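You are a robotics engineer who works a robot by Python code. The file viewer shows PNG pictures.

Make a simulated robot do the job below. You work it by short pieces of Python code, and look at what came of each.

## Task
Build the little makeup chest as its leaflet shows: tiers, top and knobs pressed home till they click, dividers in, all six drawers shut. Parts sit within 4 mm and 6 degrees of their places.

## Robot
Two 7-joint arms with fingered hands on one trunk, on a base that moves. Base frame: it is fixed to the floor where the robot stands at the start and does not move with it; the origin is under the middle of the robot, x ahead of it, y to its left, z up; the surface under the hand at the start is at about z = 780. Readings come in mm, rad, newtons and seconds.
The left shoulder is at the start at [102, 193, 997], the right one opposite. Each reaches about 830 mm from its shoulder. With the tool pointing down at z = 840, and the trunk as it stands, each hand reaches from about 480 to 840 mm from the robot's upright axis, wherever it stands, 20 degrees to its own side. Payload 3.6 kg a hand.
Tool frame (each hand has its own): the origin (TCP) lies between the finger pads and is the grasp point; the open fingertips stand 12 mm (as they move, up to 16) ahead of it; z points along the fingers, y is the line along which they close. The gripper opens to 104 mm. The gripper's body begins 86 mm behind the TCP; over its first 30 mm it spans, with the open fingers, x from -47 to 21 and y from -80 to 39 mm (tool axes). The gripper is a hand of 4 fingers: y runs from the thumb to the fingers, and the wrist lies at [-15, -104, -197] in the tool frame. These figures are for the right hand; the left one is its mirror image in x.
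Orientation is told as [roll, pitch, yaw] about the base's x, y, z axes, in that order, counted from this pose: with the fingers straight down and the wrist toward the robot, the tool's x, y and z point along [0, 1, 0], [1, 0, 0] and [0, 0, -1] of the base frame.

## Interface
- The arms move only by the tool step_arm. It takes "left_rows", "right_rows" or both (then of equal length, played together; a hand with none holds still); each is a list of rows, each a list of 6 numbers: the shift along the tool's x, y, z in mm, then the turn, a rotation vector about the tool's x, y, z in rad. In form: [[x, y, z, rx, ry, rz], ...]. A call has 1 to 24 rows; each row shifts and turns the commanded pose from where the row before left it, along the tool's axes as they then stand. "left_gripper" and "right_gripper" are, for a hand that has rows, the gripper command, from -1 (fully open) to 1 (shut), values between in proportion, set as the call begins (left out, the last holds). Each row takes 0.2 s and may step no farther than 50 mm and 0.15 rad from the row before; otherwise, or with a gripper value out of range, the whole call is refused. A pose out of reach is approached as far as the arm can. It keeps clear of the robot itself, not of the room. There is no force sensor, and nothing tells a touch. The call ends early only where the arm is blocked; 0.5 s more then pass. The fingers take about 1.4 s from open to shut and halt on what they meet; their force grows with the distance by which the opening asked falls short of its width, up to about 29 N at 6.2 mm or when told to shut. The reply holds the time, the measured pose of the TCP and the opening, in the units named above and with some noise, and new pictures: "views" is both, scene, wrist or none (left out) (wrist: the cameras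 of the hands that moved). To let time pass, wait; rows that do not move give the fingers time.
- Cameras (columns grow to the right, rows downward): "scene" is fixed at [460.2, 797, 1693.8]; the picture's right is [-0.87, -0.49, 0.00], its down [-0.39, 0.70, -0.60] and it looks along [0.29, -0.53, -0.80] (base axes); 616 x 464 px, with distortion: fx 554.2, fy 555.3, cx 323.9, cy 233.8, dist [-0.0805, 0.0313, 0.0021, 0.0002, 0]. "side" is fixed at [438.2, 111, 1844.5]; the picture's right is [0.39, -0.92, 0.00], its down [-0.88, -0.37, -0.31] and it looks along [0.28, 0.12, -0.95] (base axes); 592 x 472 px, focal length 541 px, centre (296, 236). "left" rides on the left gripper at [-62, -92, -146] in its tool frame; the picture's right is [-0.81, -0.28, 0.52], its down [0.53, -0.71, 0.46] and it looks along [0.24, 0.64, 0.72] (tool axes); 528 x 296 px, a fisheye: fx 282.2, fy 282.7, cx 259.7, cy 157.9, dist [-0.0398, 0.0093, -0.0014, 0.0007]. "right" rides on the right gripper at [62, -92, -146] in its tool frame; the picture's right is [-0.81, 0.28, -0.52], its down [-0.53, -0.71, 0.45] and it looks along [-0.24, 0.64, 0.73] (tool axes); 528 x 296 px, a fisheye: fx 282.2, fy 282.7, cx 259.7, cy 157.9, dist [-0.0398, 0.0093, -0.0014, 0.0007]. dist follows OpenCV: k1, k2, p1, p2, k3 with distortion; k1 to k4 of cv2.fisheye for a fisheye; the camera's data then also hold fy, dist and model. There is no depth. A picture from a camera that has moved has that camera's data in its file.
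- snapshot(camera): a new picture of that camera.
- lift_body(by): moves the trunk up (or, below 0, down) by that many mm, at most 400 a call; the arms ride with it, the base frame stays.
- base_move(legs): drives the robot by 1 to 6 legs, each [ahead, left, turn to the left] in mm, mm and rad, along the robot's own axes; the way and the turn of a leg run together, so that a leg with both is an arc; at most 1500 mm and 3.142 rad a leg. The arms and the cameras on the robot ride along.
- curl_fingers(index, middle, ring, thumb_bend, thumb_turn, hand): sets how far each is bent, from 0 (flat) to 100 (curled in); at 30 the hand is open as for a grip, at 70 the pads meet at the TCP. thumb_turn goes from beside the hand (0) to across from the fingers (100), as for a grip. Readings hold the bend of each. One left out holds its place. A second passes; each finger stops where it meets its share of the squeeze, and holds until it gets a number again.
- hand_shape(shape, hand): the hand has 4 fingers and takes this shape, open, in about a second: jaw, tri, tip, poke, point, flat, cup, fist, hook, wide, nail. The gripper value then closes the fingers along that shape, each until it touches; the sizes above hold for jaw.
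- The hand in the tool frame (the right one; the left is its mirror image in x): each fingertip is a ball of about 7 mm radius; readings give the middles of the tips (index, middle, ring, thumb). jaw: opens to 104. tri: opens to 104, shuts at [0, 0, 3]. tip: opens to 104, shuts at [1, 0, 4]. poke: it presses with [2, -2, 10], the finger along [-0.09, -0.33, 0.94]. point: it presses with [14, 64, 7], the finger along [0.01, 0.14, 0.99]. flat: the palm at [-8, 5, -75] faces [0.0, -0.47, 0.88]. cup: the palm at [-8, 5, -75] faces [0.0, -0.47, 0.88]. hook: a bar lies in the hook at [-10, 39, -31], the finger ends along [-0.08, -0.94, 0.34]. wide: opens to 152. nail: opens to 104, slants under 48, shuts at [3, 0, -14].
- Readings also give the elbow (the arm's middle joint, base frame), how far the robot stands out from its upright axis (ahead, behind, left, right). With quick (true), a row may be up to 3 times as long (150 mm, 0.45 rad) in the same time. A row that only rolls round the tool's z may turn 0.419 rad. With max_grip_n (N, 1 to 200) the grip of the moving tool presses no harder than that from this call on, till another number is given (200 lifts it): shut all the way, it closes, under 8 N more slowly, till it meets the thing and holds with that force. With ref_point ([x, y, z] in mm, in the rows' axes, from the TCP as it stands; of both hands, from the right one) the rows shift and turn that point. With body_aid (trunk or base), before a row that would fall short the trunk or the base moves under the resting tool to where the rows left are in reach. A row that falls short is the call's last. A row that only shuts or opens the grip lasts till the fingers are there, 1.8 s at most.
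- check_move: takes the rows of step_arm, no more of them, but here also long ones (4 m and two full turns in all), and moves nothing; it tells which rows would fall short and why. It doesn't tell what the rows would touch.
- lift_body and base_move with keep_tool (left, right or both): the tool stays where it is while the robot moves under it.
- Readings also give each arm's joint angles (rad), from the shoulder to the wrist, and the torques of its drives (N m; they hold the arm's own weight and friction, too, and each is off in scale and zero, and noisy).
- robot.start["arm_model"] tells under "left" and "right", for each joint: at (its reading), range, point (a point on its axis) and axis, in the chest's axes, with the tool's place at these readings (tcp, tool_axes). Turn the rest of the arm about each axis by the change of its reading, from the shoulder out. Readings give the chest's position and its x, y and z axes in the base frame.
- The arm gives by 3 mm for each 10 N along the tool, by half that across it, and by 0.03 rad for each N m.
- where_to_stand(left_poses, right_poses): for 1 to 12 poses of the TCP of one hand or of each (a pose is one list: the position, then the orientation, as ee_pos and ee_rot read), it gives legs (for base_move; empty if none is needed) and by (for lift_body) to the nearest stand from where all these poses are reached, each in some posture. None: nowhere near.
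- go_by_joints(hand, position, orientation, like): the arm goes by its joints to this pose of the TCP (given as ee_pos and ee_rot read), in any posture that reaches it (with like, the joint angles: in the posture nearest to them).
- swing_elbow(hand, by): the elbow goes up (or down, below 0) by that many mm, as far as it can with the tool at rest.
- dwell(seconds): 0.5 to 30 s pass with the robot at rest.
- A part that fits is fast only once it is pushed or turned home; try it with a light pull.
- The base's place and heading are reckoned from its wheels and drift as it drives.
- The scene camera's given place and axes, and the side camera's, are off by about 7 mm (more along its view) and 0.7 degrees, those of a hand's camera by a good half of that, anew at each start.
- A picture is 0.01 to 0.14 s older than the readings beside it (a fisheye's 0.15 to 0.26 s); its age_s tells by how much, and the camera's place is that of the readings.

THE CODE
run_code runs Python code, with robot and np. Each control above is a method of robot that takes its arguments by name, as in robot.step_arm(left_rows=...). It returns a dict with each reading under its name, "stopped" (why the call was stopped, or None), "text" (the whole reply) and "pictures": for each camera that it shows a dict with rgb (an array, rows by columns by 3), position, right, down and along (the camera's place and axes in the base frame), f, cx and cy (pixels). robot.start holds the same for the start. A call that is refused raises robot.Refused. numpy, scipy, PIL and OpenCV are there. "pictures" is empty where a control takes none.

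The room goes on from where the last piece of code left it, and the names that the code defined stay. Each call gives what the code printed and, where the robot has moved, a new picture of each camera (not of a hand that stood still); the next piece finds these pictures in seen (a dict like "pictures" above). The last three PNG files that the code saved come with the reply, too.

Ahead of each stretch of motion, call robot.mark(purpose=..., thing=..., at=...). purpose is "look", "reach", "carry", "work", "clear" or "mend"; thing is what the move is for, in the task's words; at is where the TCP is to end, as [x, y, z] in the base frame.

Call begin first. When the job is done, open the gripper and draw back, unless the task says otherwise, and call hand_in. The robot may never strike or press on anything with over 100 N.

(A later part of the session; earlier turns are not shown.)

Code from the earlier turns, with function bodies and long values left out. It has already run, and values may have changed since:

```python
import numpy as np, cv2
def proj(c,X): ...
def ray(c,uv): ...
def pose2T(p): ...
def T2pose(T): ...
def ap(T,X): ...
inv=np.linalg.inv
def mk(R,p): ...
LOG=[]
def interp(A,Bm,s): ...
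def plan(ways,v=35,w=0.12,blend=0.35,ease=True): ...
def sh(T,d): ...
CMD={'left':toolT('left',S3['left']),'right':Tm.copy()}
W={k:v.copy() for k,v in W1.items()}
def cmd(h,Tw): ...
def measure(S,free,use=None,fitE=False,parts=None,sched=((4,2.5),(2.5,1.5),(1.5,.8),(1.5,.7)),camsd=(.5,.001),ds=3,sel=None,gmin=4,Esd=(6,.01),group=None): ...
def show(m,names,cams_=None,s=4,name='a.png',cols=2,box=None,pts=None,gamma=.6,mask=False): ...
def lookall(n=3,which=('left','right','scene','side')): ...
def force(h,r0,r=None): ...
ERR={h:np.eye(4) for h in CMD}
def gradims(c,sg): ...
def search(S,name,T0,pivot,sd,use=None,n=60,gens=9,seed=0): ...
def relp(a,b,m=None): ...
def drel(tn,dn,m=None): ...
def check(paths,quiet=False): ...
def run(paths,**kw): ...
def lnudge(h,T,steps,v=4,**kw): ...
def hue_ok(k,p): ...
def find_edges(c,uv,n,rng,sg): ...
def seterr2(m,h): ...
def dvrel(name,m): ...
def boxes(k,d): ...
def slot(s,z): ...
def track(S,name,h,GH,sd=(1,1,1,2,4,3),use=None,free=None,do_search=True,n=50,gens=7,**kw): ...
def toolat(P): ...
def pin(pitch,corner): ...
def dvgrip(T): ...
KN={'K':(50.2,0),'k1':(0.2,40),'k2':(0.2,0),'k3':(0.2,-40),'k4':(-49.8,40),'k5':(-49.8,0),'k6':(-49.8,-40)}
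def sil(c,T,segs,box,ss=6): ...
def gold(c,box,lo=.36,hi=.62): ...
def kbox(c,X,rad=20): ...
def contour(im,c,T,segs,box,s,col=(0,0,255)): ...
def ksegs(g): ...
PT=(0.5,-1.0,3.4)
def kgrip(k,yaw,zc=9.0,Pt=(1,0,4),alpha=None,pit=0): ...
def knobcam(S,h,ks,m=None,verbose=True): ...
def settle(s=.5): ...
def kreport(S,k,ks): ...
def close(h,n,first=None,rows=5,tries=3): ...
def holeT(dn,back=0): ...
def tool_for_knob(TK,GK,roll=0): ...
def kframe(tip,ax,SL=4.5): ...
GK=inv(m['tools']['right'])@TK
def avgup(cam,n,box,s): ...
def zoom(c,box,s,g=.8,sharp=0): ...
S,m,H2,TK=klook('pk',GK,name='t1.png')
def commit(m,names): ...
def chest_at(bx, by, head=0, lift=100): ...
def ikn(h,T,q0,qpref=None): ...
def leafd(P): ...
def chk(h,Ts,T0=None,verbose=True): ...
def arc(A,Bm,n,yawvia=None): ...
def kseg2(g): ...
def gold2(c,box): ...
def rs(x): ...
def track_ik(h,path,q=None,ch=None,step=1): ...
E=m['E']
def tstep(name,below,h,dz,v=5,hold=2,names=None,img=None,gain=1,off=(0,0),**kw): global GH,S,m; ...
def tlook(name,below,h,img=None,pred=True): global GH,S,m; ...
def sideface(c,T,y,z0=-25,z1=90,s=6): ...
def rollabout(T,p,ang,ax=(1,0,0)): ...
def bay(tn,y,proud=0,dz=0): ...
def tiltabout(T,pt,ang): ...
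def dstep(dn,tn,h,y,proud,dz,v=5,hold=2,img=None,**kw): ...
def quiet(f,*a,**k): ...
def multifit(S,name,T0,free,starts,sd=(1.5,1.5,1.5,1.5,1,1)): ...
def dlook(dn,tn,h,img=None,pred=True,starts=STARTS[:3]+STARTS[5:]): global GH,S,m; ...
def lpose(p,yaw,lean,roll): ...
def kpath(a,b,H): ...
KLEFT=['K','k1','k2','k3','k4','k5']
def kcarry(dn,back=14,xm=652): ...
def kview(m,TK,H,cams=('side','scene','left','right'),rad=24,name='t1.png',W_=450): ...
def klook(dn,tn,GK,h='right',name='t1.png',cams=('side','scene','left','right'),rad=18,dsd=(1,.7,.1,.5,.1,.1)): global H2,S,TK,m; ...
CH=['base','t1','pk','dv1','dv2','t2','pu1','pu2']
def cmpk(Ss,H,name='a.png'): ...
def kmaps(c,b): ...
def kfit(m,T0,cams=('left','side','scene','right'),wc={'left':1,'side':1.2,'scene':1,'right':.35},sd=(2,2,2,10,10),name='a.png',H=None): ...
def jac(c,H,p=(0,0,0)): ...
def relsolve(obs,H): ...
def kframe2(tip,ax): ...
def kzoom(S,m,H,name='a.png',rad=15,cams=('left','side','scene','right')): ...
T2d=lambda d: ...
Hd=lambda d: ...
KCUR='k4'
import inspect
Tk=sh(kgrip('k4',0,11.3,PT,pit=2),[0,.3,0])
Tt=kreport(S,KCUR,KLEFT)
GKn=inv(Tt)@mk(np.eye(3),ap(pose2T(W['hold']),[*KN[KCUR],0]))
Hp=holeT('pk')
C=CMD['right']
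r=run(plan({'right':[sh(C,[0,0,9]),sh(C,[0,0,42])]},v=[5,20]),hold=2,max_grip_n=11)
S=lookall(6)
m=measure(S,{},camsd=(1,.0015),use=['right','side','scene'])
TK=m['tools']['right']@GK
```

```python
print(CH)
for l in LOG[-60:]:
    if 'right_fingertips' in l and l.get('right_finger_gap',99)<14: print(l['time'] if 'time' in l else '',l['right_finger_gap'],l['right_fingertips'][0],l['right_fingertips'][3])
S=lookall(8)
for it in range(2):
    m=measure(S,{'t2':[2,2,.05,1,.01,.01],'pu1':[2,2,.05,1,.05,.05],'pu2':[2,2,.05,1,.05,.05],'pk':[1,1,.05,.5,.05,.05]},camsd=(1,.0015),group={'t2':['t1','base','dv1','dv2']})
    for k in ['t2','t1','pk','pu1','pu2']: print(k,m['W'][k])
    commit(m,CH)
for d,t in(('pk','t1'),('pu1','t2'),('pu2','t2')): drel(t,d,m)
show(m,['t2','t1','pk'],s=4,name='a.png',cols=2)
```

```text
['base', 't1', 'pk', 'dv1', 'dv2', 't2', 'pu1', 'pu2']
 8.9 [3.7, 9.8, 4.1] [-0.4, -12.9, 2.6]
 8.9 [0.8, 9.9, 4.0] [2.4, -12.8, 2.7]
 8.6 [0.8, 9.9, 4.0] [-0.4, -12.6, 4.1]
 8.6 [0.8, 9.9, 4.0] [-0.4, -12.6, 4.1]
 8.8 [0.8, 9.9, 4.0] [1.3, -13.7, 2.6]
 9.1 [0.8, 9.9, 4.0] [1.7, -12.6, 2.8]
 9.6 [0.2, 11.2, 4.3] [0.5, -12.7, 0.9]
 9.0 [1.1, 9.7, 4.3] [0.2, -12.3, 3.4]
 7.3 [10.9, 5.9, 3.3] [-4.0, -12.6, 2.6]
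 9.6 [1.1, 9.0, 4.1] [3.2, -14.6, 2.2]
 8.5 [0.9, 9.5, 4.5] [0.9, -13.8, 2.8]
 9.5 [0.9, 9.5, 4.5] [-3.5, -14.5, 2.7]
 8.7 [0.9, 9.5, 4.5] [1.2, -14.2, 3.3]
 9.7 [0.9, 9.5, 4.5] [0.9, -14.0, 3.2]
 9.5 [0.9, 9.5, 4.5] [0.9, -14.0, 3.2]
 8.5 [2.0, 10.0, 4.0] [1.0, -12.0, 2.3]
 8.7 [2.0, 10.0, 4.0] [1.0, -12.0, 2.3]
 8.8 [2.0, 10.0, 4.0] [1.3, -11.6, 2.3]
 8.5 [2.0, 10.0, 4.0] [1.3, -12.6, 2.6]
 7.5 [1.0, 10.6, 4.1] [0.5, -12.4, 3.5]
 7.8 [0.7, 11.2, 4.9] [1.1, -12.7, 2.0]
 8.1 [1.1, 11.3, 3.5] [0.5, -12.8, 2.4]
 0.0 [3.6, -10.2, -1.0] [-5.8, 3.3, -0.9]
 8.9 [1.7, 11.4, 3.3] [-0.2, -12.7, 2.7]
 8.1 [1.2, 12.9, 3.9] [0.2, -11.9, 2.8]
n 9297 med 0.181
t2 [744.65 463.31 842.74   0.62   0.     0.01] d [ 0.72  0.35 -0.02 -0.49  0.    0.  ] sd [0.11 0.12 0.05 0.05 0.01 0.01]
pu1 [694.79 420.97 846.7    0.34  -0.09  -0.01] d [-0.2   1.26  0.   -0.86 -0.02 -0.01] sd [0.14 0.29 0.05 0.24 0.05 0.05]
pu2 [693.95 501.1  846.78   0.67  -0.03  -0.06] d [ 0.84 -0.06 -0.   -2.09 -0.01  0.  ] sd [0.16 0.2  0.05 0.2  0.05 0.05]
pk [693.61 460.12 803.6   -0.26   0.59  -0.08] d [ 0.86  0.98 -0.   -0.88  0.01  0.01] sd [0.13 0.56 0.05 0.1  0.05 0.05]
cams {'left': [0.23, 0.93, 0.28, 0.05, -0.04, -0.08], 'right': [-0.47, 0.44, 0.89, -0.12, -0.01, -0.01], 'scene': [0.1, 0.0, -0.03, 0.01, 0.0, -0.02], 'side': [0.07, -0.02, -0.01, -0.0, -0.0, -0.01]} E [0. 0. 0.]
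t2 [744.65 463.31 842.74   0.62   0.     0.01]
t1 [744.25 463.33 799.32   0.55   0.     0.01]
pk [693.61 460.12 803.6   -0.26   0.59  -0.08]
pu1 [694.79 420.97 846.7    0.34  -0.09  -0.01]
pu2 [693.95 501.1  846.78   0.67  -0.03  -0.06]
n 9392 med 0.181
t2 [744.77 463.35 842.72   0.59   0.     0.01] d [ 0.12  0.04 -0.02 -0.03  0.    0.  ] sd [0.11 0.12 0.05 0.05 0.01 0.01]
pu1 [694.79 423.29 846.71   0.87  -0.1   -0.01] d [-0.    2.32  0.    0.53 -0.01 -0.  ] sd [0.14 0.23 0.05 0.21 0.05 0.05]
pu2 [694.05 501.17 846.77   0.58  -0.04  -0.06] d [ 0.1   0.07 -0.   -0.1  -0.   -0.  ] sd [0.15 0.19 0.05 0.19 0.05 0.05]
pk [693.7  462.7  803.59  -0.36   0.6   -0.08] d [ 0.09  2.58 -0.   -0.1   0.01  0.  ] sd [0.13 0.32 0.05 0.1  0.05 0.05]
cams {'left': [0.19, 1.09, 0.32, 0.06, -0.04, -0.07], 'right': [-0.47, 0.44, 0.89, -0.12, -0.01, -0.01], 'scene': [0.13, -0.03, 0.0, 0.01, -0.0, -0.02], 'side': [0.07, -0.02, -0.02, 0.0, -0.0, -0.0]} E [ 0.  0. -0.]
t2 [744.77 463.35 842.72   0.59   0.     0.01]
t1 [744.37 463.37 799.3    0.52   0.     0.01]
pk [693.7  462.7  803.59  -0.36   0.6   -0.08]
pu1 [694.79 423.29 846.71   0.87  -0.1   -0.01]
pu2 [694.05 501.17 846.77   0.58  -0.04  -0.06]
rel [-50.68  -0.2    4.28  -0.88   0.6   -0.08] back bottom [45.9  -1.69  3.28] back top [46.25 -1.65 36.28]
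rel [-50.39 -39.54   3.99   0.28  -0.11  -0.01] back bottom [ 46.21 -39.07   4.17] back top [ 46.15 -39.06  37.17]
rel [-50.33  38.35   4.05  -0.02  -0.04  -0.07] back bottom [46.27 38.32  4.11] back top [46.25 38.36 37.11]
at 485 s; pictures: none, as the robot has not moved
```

View /workdir/runs/start0/a.png

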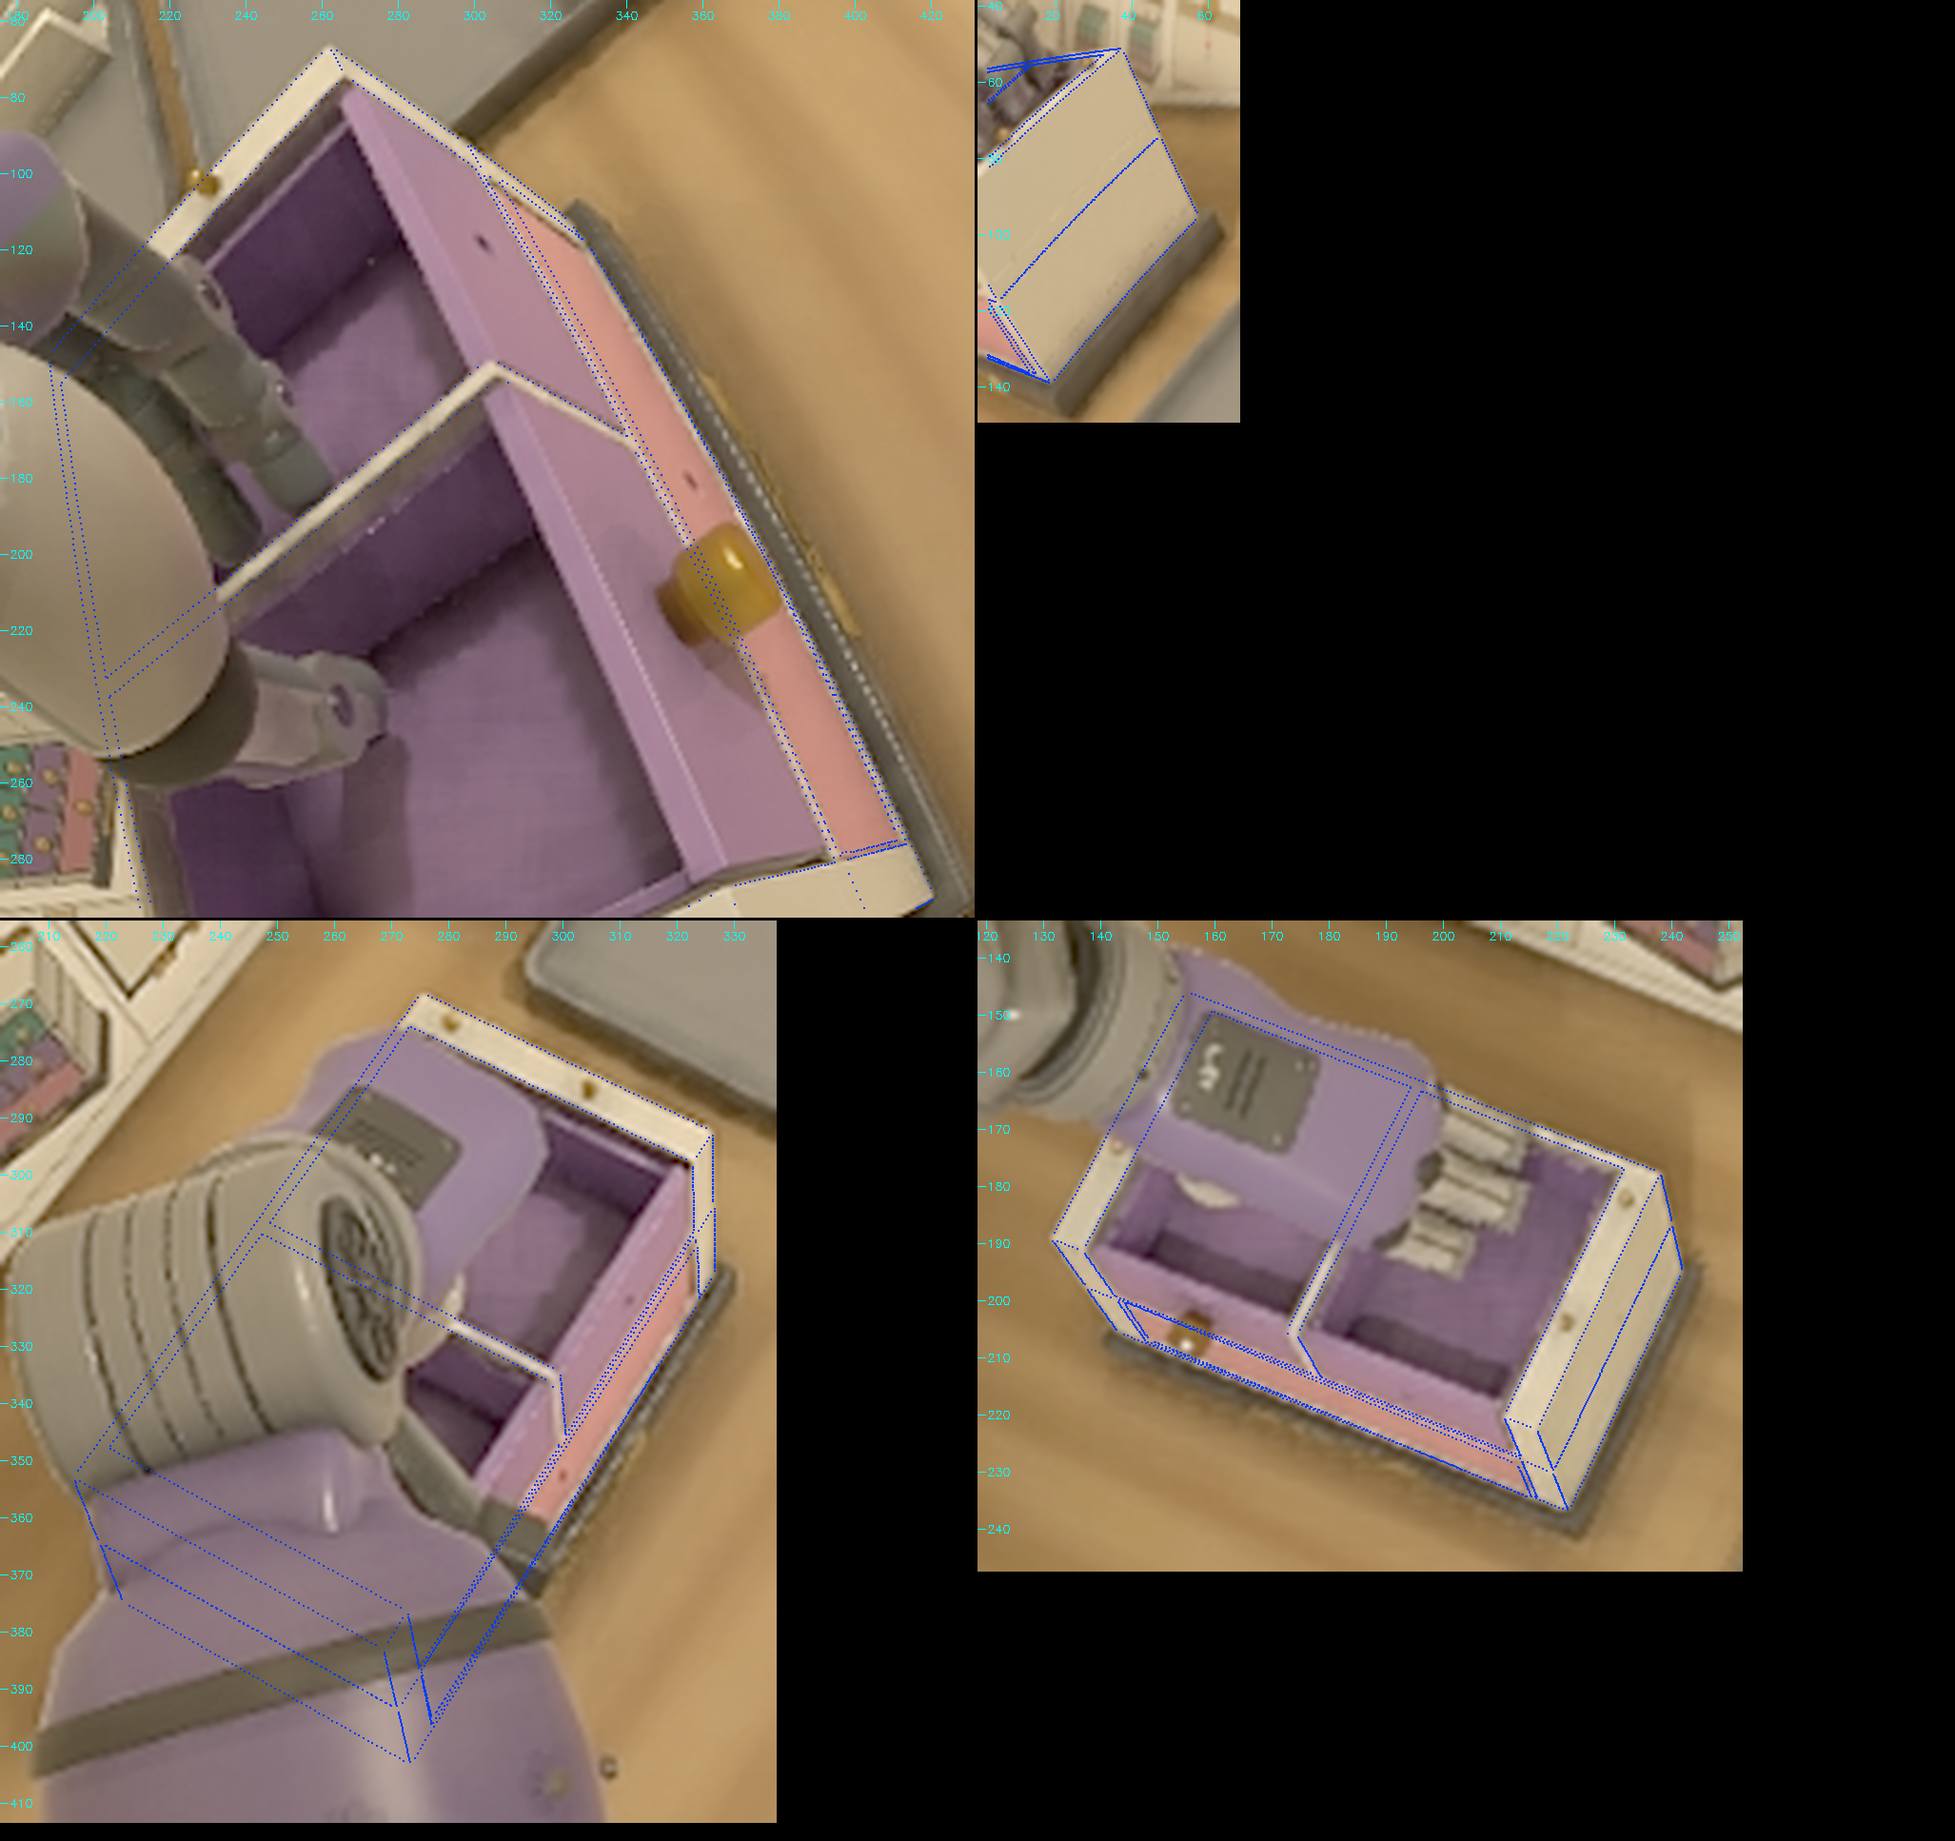

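```python
def darkspot(c,uv,rad=5,ch=1):
    im=c['frgb'][...,ch].astype(float); x0,y0=int(round(uv[0]))-rad,int(round(uv[1]))-rad
    P=im[y0:y0+2*rad+1,x0:x0+2*rad+1]; bg=np.median(P); w=np.maximum(bg-P-0.25*(bg-P.min()),0)
    yy,xx=np.mgrid[:2*rad+1,:2*rad+1]; return np.array([x0+(w*xx).sum()/w.sum(),y0+(w*yy).sum()/w.sum()]),bg-P.min()
def onplane(c,uv,T):
    o=c['position']; d=np.ravel(ray(c,np.array(uv,float))) if np.ndim(ray(c,np.array(uv,float)))<=2 and np.size(ray(c,np.array(uv,float)))==3 else np.ravel(ray(c,np.array(uv,float))[1])
    o=ap(inv(T),np.array(o,float)); d=inv(T)[:3,:3]@d; t=-o[2]/d[2]; return o+t*d
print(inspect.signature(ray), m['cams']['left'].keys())
def holefind(m,dn,cams=('left','scene'),H=None):
    H=holeT(dn) if H is None else H; o={}
    for k in cams:
        c=m['cams'][k]; uv=np.ravel(proj(c,H[:3,3][None])); u2,con=darkspot(c,uv,5 if k in('left','right') else 2); o[k]=onplane(c,u2,H)
        print(dn,k,uv,u2,round(con),'offset (up,left)',o[k][:2])
    return o
holefind(m,'pk'); holefind(m,'pu1')
```

```text
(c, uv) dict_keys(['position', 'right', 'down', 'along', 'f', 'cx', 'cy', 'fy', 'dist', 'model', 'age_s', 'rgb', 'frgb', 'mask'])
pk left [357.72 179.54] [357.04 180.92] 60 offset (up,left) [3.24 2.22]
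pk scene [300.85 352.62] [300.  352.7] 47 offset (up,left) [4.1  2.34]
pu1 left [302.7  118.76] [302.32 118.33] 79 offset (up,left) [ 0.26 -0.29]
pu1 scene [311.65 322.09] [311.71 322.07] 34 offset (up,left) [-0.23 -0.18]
at 485 s; pictures: none, as the robot has not moved
```

```python
T1=pose2T(W['t1'])
for k,uv in(('left',[357.04,180.92]),('scene',[300.,352.7])):
    print(k,onplane(m['cams'][k],uv,T1@mk(np.eye(3),[0,0,22.8])))
W['pk']=T2pose(T1@mk(np.eye(3),[-50.0,0.3,4.0]))
for k in ('pu1','pu2'): W[k][3]=W['t2'][3]
print(holeT('pk')[:3,3])
ERR['right']=mk(np.eye(3),[1.3,-1.2,0])
p=kcarry('pk'); check(p); print([np.round((E@T)[:3,3]).tolist() for T in p['right']])
for o in track_ik('right',p['right'],step=4): print(o)
```

```text
left [-49.47   0.23   0.  ]
scene [-49.24   0.53   0.  ]
[694.38 463.21 822.11]
19 rows: every row is in reach
[[673.0, 16.0, 849.0], [672.0, 45.0, 854.0], [671.0, 73.0, 860.0], [669.0, 102.0, 864.0], [668.0, 129.0, 866.0], [667.0, 156.0, 866.0], [665.0, 183.0, 864.0], [663.0, 209.0, 860.0], [661.0, 234.0, 855.0], [659.0, 260.0, 851.0], [658.0, 286.0, 847.0], [656.0, 312.0, 842.0], [655.0, 339.0, 838.0], [654.0, 368.0, 835.0], [655.0, 399.0, 832.0], [656.0, 431.0, 830.0], [659.0, 452.0, 828.0], [665.0, 461.0, 826.0], [668.0, 464.0, 826.0]]
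([2.16, 1.48, -1.87, 1.51, 2.3, -0.68, -0.25], np.float64(0.0), [297.0, -81.0, 1089.0], 93)
([2.21, 1.48, -1.88, 1.95, 1.74, -0.44, -0.07], np.float64(0.0), [295.0, -82.0, 1091.0], 90)
([2.11, 1.32, -1.87, 2.2, 0.77, -0.37, 0.44], np.float64(0.0), [342.0, -69.0, 1085.0], 82)
([1.95, 1.04, -1.81, 2.27, 0.21, -0.58, 0.48], np.float64(0.0), [417.0, -27.0, 1054.0], 79)
([1.96, 0.65, -1.89, 2.16, 0.06, -0.74, 0.27], np.float64(0.0), [498.0, 62.0, 1039.0], 85)
at 485 s; pictures: scene, side
```

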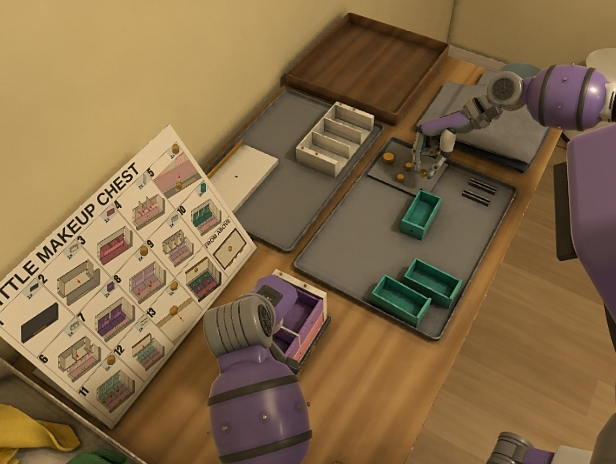

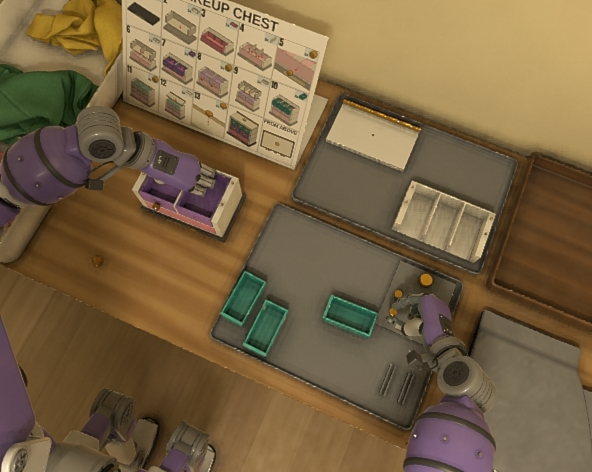

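```python
HB=np.array([[x,y,z] for x in(-47,24) for y in(-68,-20,20,55) for z in(-129,-90,-50)]+[[x,y,z] for x in(-9,9) for y in(-22,22) for z in(-20,11)]+[[x,y,-25] for x in(-12,14) for y in(-45,40)]+[[-15+a,-104+b,-197] for a in(-40,40) for b in(-40,40)]+[[62,-92,-146]],float)
def lowclear(path,h='right',names=('g1','g2','g3'),marg=10):
    o=[]
    B=HB*([1,1,1] if h=='right' else [-1,1,1])
    for T in path:
        P=ap(E@T@ERR[h],B); best=999
        for n in names:
            L=ap(inv(pose2T(W[n])),P); k=(L[:,0]>-marg)&(L[:,0]<97+marg)&(abs(L[:,1])<24+marg)
            if k.any(): best=min(best,L[k,2].min()-37)
        o.append((round(best),round(P[:,2].min()-783)))
    return o
print(lowclear(p['right'])); print(T2pose(E@p['right'][-1]),(E@p['right'][-1])[:3,:3])
```

```text
[(22, 52), (17, 56), (21, 60), (25, 64), (27, 66), (54, 65), (68, 63), (44, 58), (38, 52), (8, 47), (4, 43), (0, 39), (16, 35), (20, 33), (165, 31), (164, 31), (163, 30), (162, 29), (162, 28)]
[ 668.31  463.54  825.92 -175.11   54.62  179.99] [[-0.58 -0.09  0.81]
 [-0.05  1.    0.07]
 [-0.82  0.   -0.58]]
at 485 s; pictures: none, as the robot has not moved
```

```python
def kcarry(dn,back=14,xm=652,zmin=862,roll=0,G=None):
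    a=E@CMD['right']@ERR['right']; b=tool_for_knob(holeT(dn,back),GK if G is None else G,roll)
    c1=interp(a,b,.3); c1[:3,3]=[a[0,3]-6,a[1,3]*.7+b[1,3]*.3,max(b[2,3]+10,a[2,3]+25)]
    c2=interp(a,b,.8); c2[:3,3]=[xm,a[1,3]*.25+b[1,3]*.75,max(b[2,3]+10,zmin)]
    c3=sh(b,[-12,-12,2])
    return plan({'right':[cmd('right',T) for T in(c1,c2,c3,b)]},v=[46,46,36,10],w=.14,blend=.5)
p=kcarry('pk',zmin=866); print(lowclear(p['right']))
if min(a for a,b in lowclear(p['right']))>14:
    r=run(p,hold=2)
    klook('pk','t1',GK,name='t1.png',dsd=(.3,.3,.05,.2,.05,.05)); print(r['right_fingertips'])
```

```text
[(22, 52), (17, 56), (21, 60), (25, 64), (28, 67), (57, 69), (75, 70), (55, 68), (52, 67), (26, 65), (26, 65), (25, 64), (42, 62), (43, 56), (180, 47), (170, 37), (164, 31), (162, 29), (162, 28)]
t489.5 right pos [668.9 466.1 825.5] err [ 0.04 -1.17 -0.42] [-0.08  0.18 -0.27] gap 9.0 q [1.96, 0.6, -1.88, 2.11, 0.07, -0.73, 0.26] elb [504.0, 70.5, 1036.8]
n 6948 med 0.202
pk [694.7  463.42 803.3    0.59   0.01   0.01] d [ 0.33  0.21 -0.01  0.07  0.01  0.  ] sd [0.13 0.22 0.05 0.09 0.05 0.05]
t1 [744.2  463.37 799.3    0.51   0.     0.01] d [-0.17  0.01 -0.01 -0.01  0.   -0.  ] sd [0.12 0.12 0.05 0.04 0.01 0.01]
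cams {'left': [0.33, 1.01, 0.44, 0.03, -0.04, -0.06], 'right': [-0.39, -1.22, 0.35, 0.04, 0.01, 0.03], 'scene': [0.14, -0.08, 0.06, 0.0, 0.0, -0.02], 'side': [0.02, -0.0, -0.1, 0.0, -0.0, -0.0]} E [-0.  0.  0.]
rel [-49.5    0.49   4.     0.08   0.01   0.  ] back bottom [47.1   0.63  3.98] back top [47.11  0.63 36.98]
knob in hole frame [-0.08  0.61 13.06  0.07  0.14 -0.36] tip [-0.09  0.58  8.56]
[[0.7, 11.5, 3.6], [-7.5, -2.4, -57.5], [-24.8, -5.0, -64.0], [0.2, -11.9, 2.8]]
at 490 s; pictures: scene, right, side, t1.png
```

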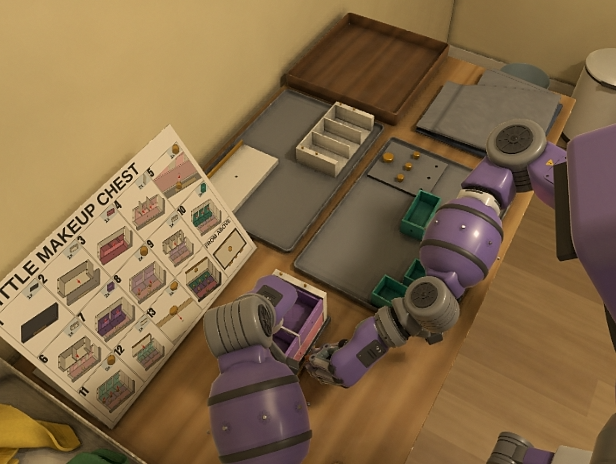

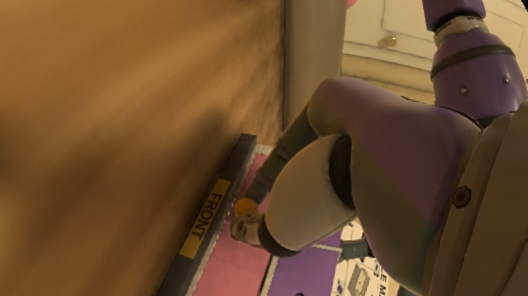

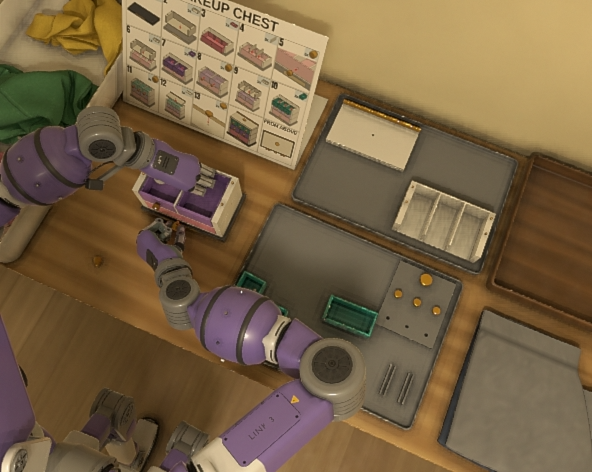

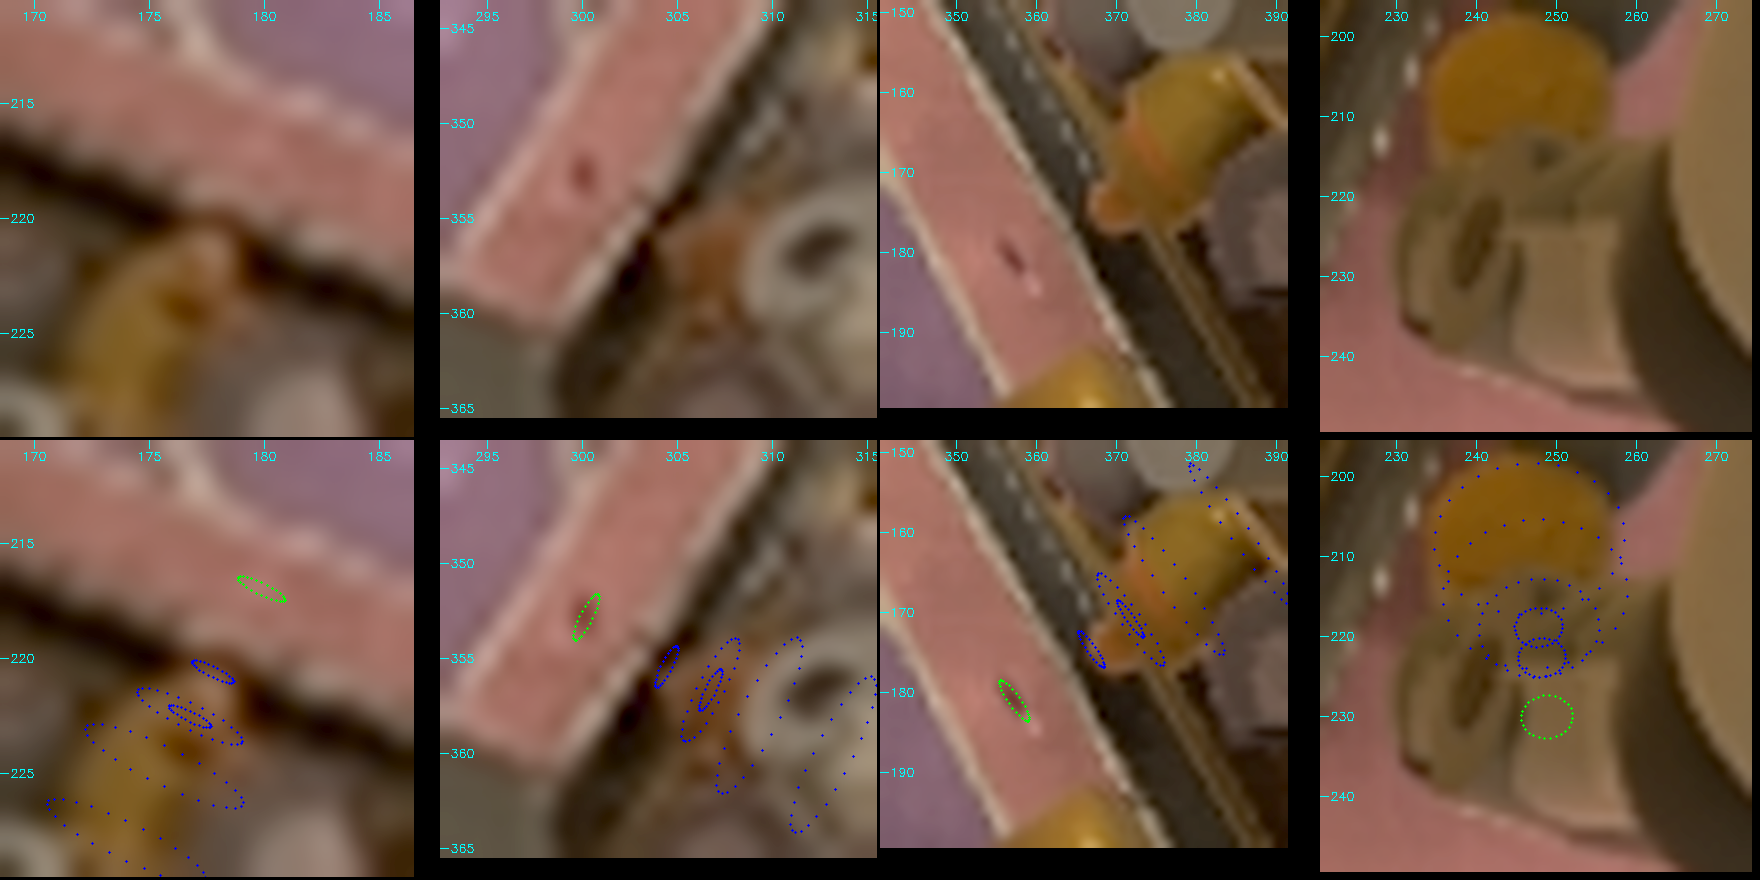

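```python
H=H2.copy(); commit(m,['pk'])
robot.mark(purpose='work',thing='press the small knob into the pink drawer',at=tool_for_knob(H,GK)[:3,3].round().tolist())
r=lnudge('right',H,[[0,-.9,-6.8]],v=3.5,hold=2)
klook('pk','t1',GK,name='t2.png',dsd=(.3,.3,.05,.2,.05,.05),rad=14); kzoom(S,m,H,'a.png')
```

```text
t490.4 right pos [675.2 466.1 824.1] err [-0.47 -0.38 -1.82] [-0.03  0.25 -0.22] gap 9.0 q [1.96, 0.6, -1.88, 2.09, 0.09, -0.7, 0.26] elb [506.8, 71.7, 1041.4]
n 6764 med 0.2
pk [694.97 463.58 803.29   0.56   0.02   0.01] d [ 0.27  0.16 -0.01 -0.03  0.01  0.01] sd [0.14 0.22 0.05 0.09 0.05 0.05]
t1 [744.32 463.38 799.3    0.48   0.     0.01] d [-0.06  0.02 -0.01 -0.04  0.    0.  ] sd [0.12 0.12 0.05 0.04 0.01 0.01]
cams {'left': [0.25, 1.06, 0.32, 0.06, -0.05, -0.04], 'right': [0.86, -0.51, 0.28, 0.04, 0.01, 0.0], 'scene': [0.15, -0.07, 0.04, 0.0, 0.0, -0.02], 'side': [0.02, -0.01, -0.11, -0.0, -0.0, -0.0]} E [0. 0. 0.]
rel [-49.34   0.62   3.99   0.08   0.01   0.01] back bottom [47.26  0.75  3.97] back top [47.27  0.75 36.97]
knob in hole frame [ 0.54 -0.03  6.86 -0.06  0.2  -0.22] tip [ 0.52 -0.05  2.36]
at 490 s; pictures: scene, right, side, t2.png, a.png
```

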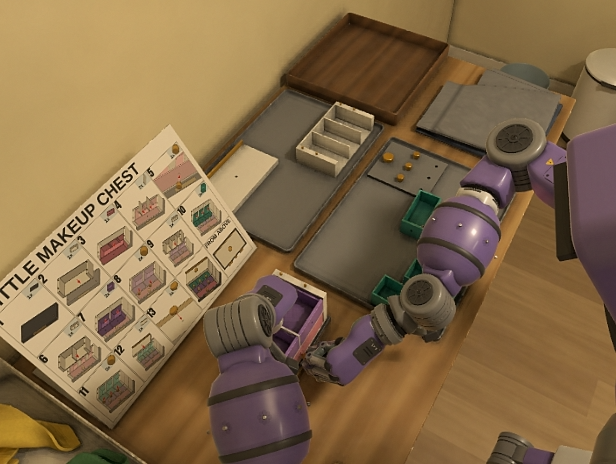

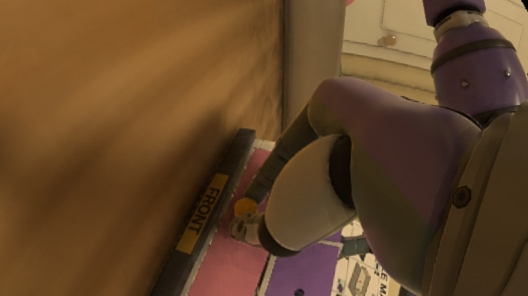

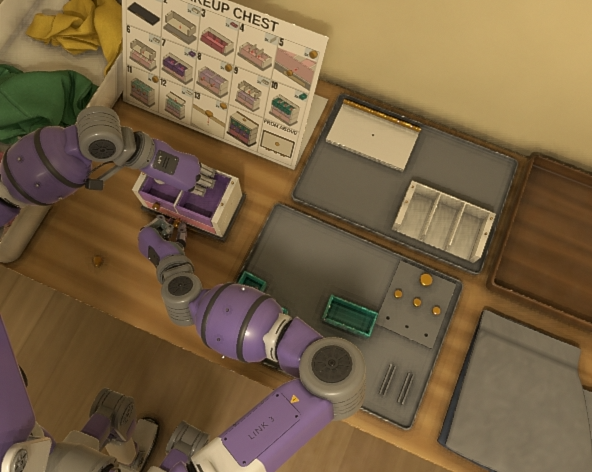

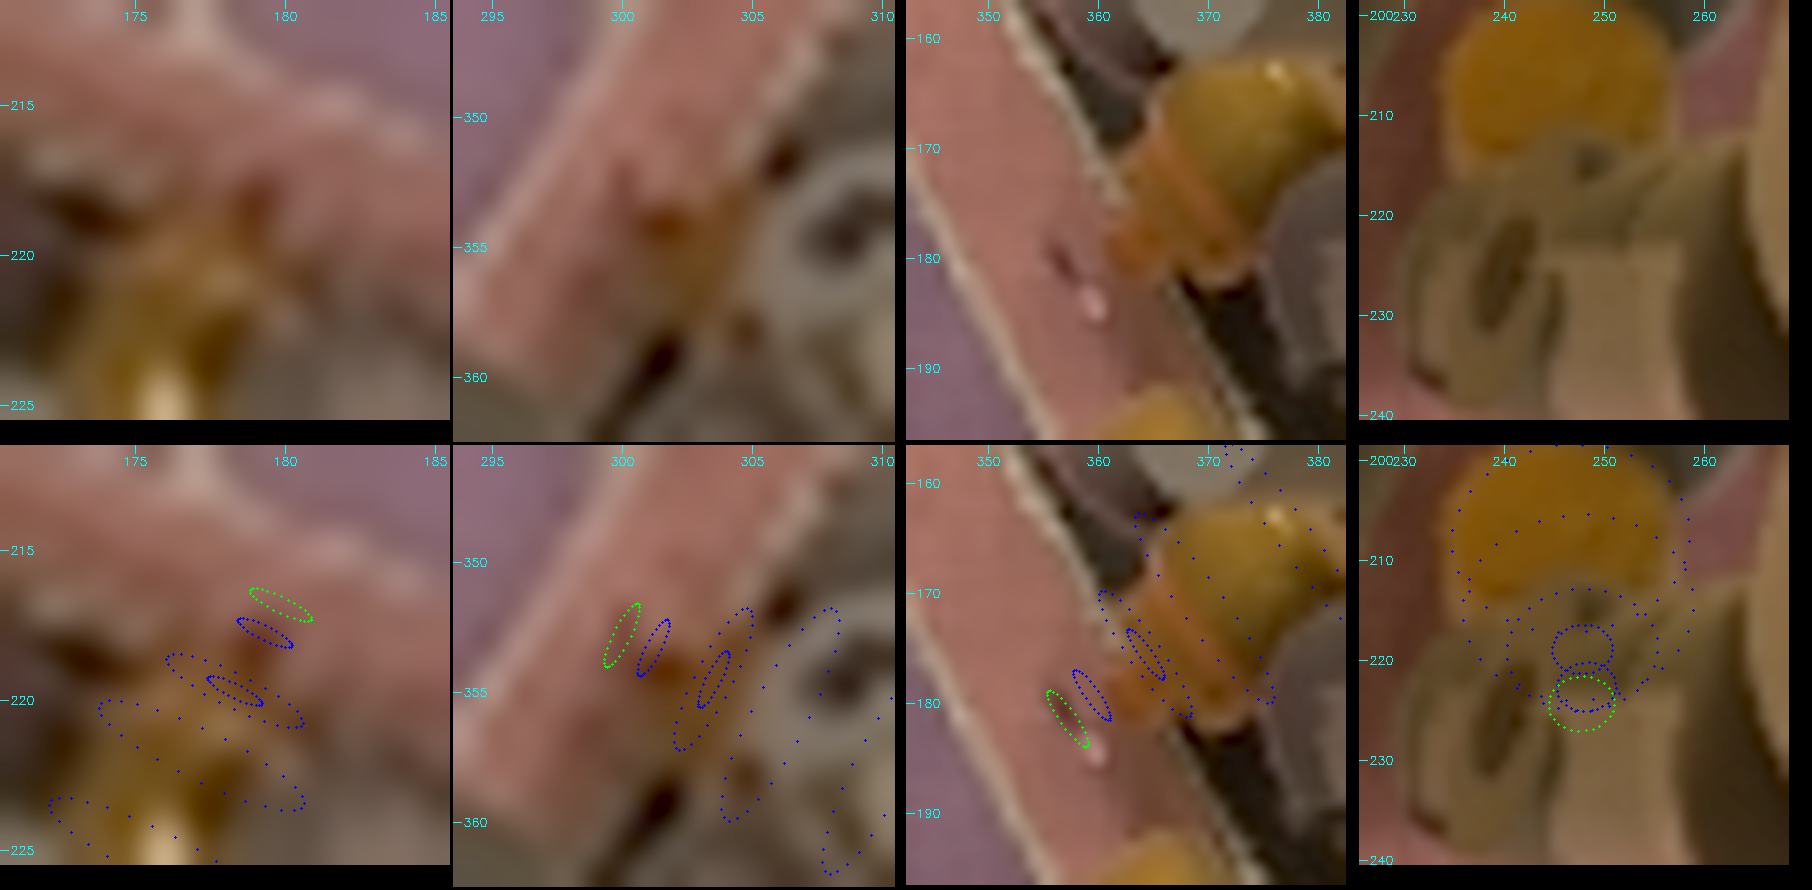

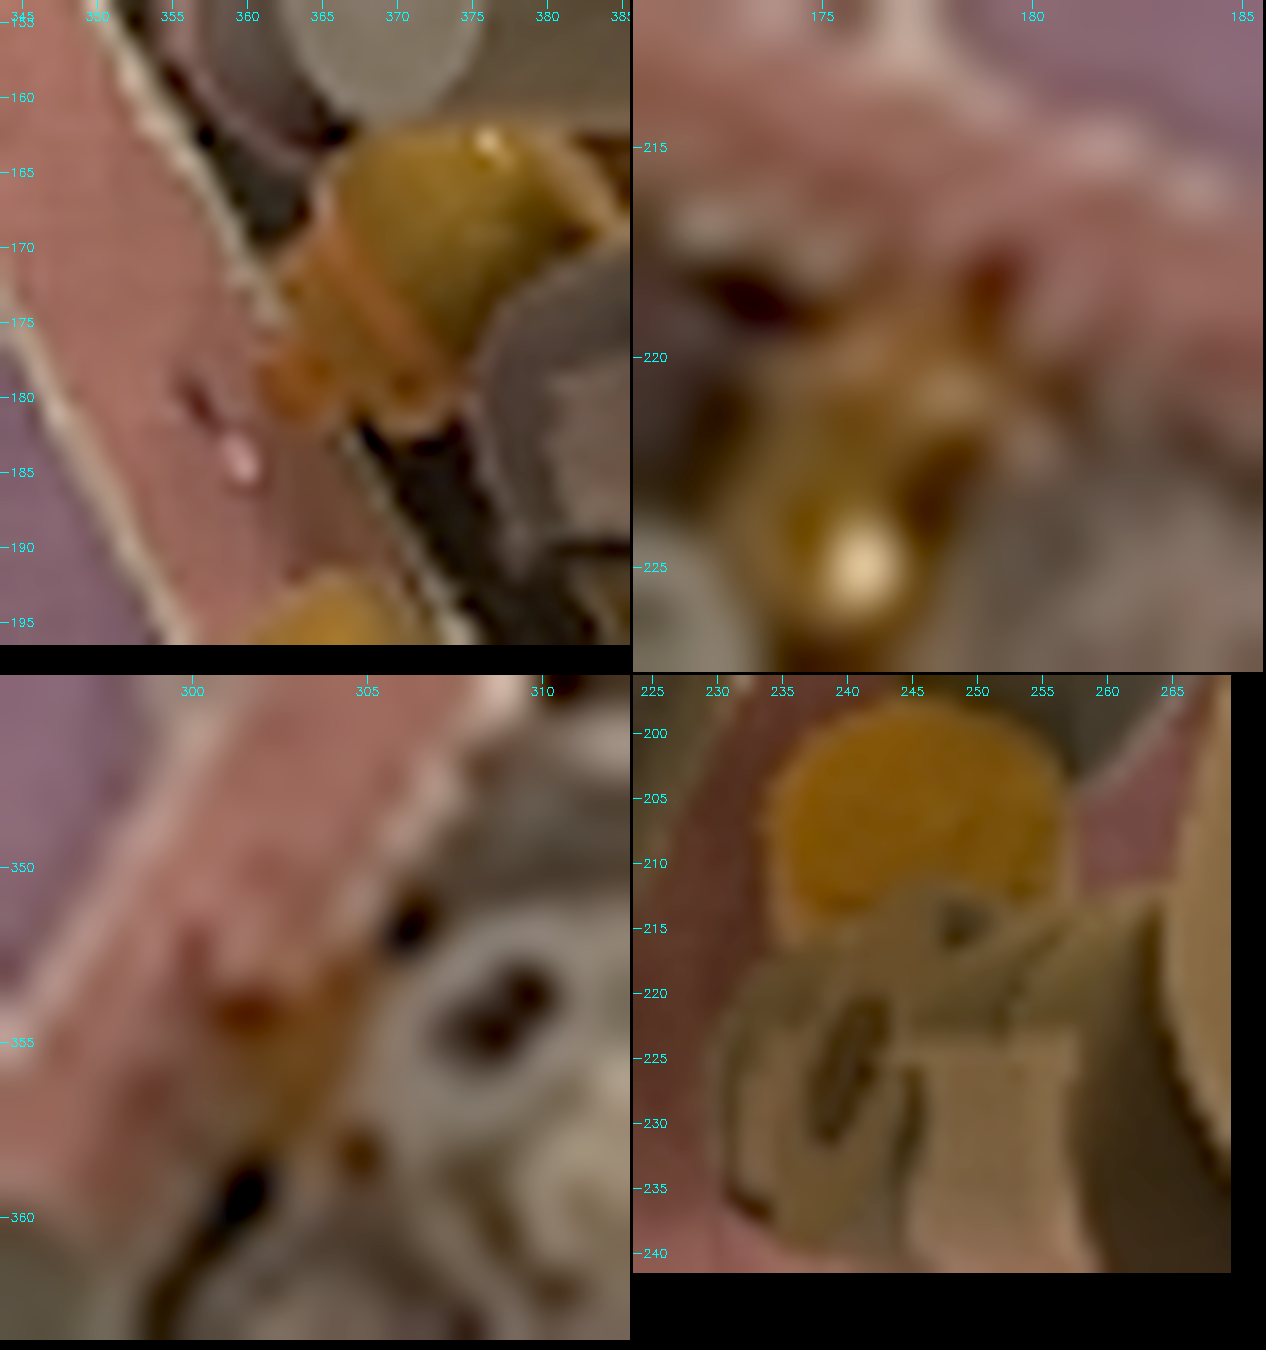

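```python
r=lnudge('right',H,[[.3,-1.2,-2.0]],v=1.2,hold=2); r0=r
klook('pk','t1',GK,name='t1.png',dsd=(.3,.3,.05,.2,.05,.05),rad=14); kzoom(S,m,H,'b.png')
```

```text
t491.3 right pos [678.1 466.1 825.8] err [ 0.41  0.79 -0.42] [ 0.03  0.19 -0.16] gap 9.0 q [1.97, 0.6, -1.88, 2.08, 0.09, -0.7, 0.26] elb [505.3, 72.5, 1039.6]
n 6616 med 0.195
pk [695.07 463.6  803.29   0.58   0.02   0.02] d [ 0.36  0.18 -0.01 -0.02  0.01  0.01] sd [0.14 0.22 0.05 0.09 0.05 0.05]
t1 [744.35 463.38 799.31   0.48   0.     0.01] d [-0.03  0.02  0.   -0.04  0.   -0.  ] sd [0.12 0.12 0.05 0.05 0.01 0.01]
cams {'left': [0.21, 1.18, 0.44, 0.06, -0.04, -0.04], 'right': [-0.22, -0.91, 0.53, 0.03, 0.02, 0.02], 'scene': [0.16, -0.06, 0.02, 0.0, 0.0, -0.02], 'side': [0.02, -0.02, -0.11, -0.0, -0.0, -0.01]} E [ 0.  0. -0.]
rel [-49.28   0.63   3.98   0.1    0.01   0.01] back bottom [47.32  0.79  3.96] back top [47.33  0.79 36.96]
knob in hole frame [ 0.43  0.18  4.43  0.04  0.19 -0.27] tip [ 0.42  0.16 -0.07]
at 491 s; pictures: scene, side, t1.png, b.png
```

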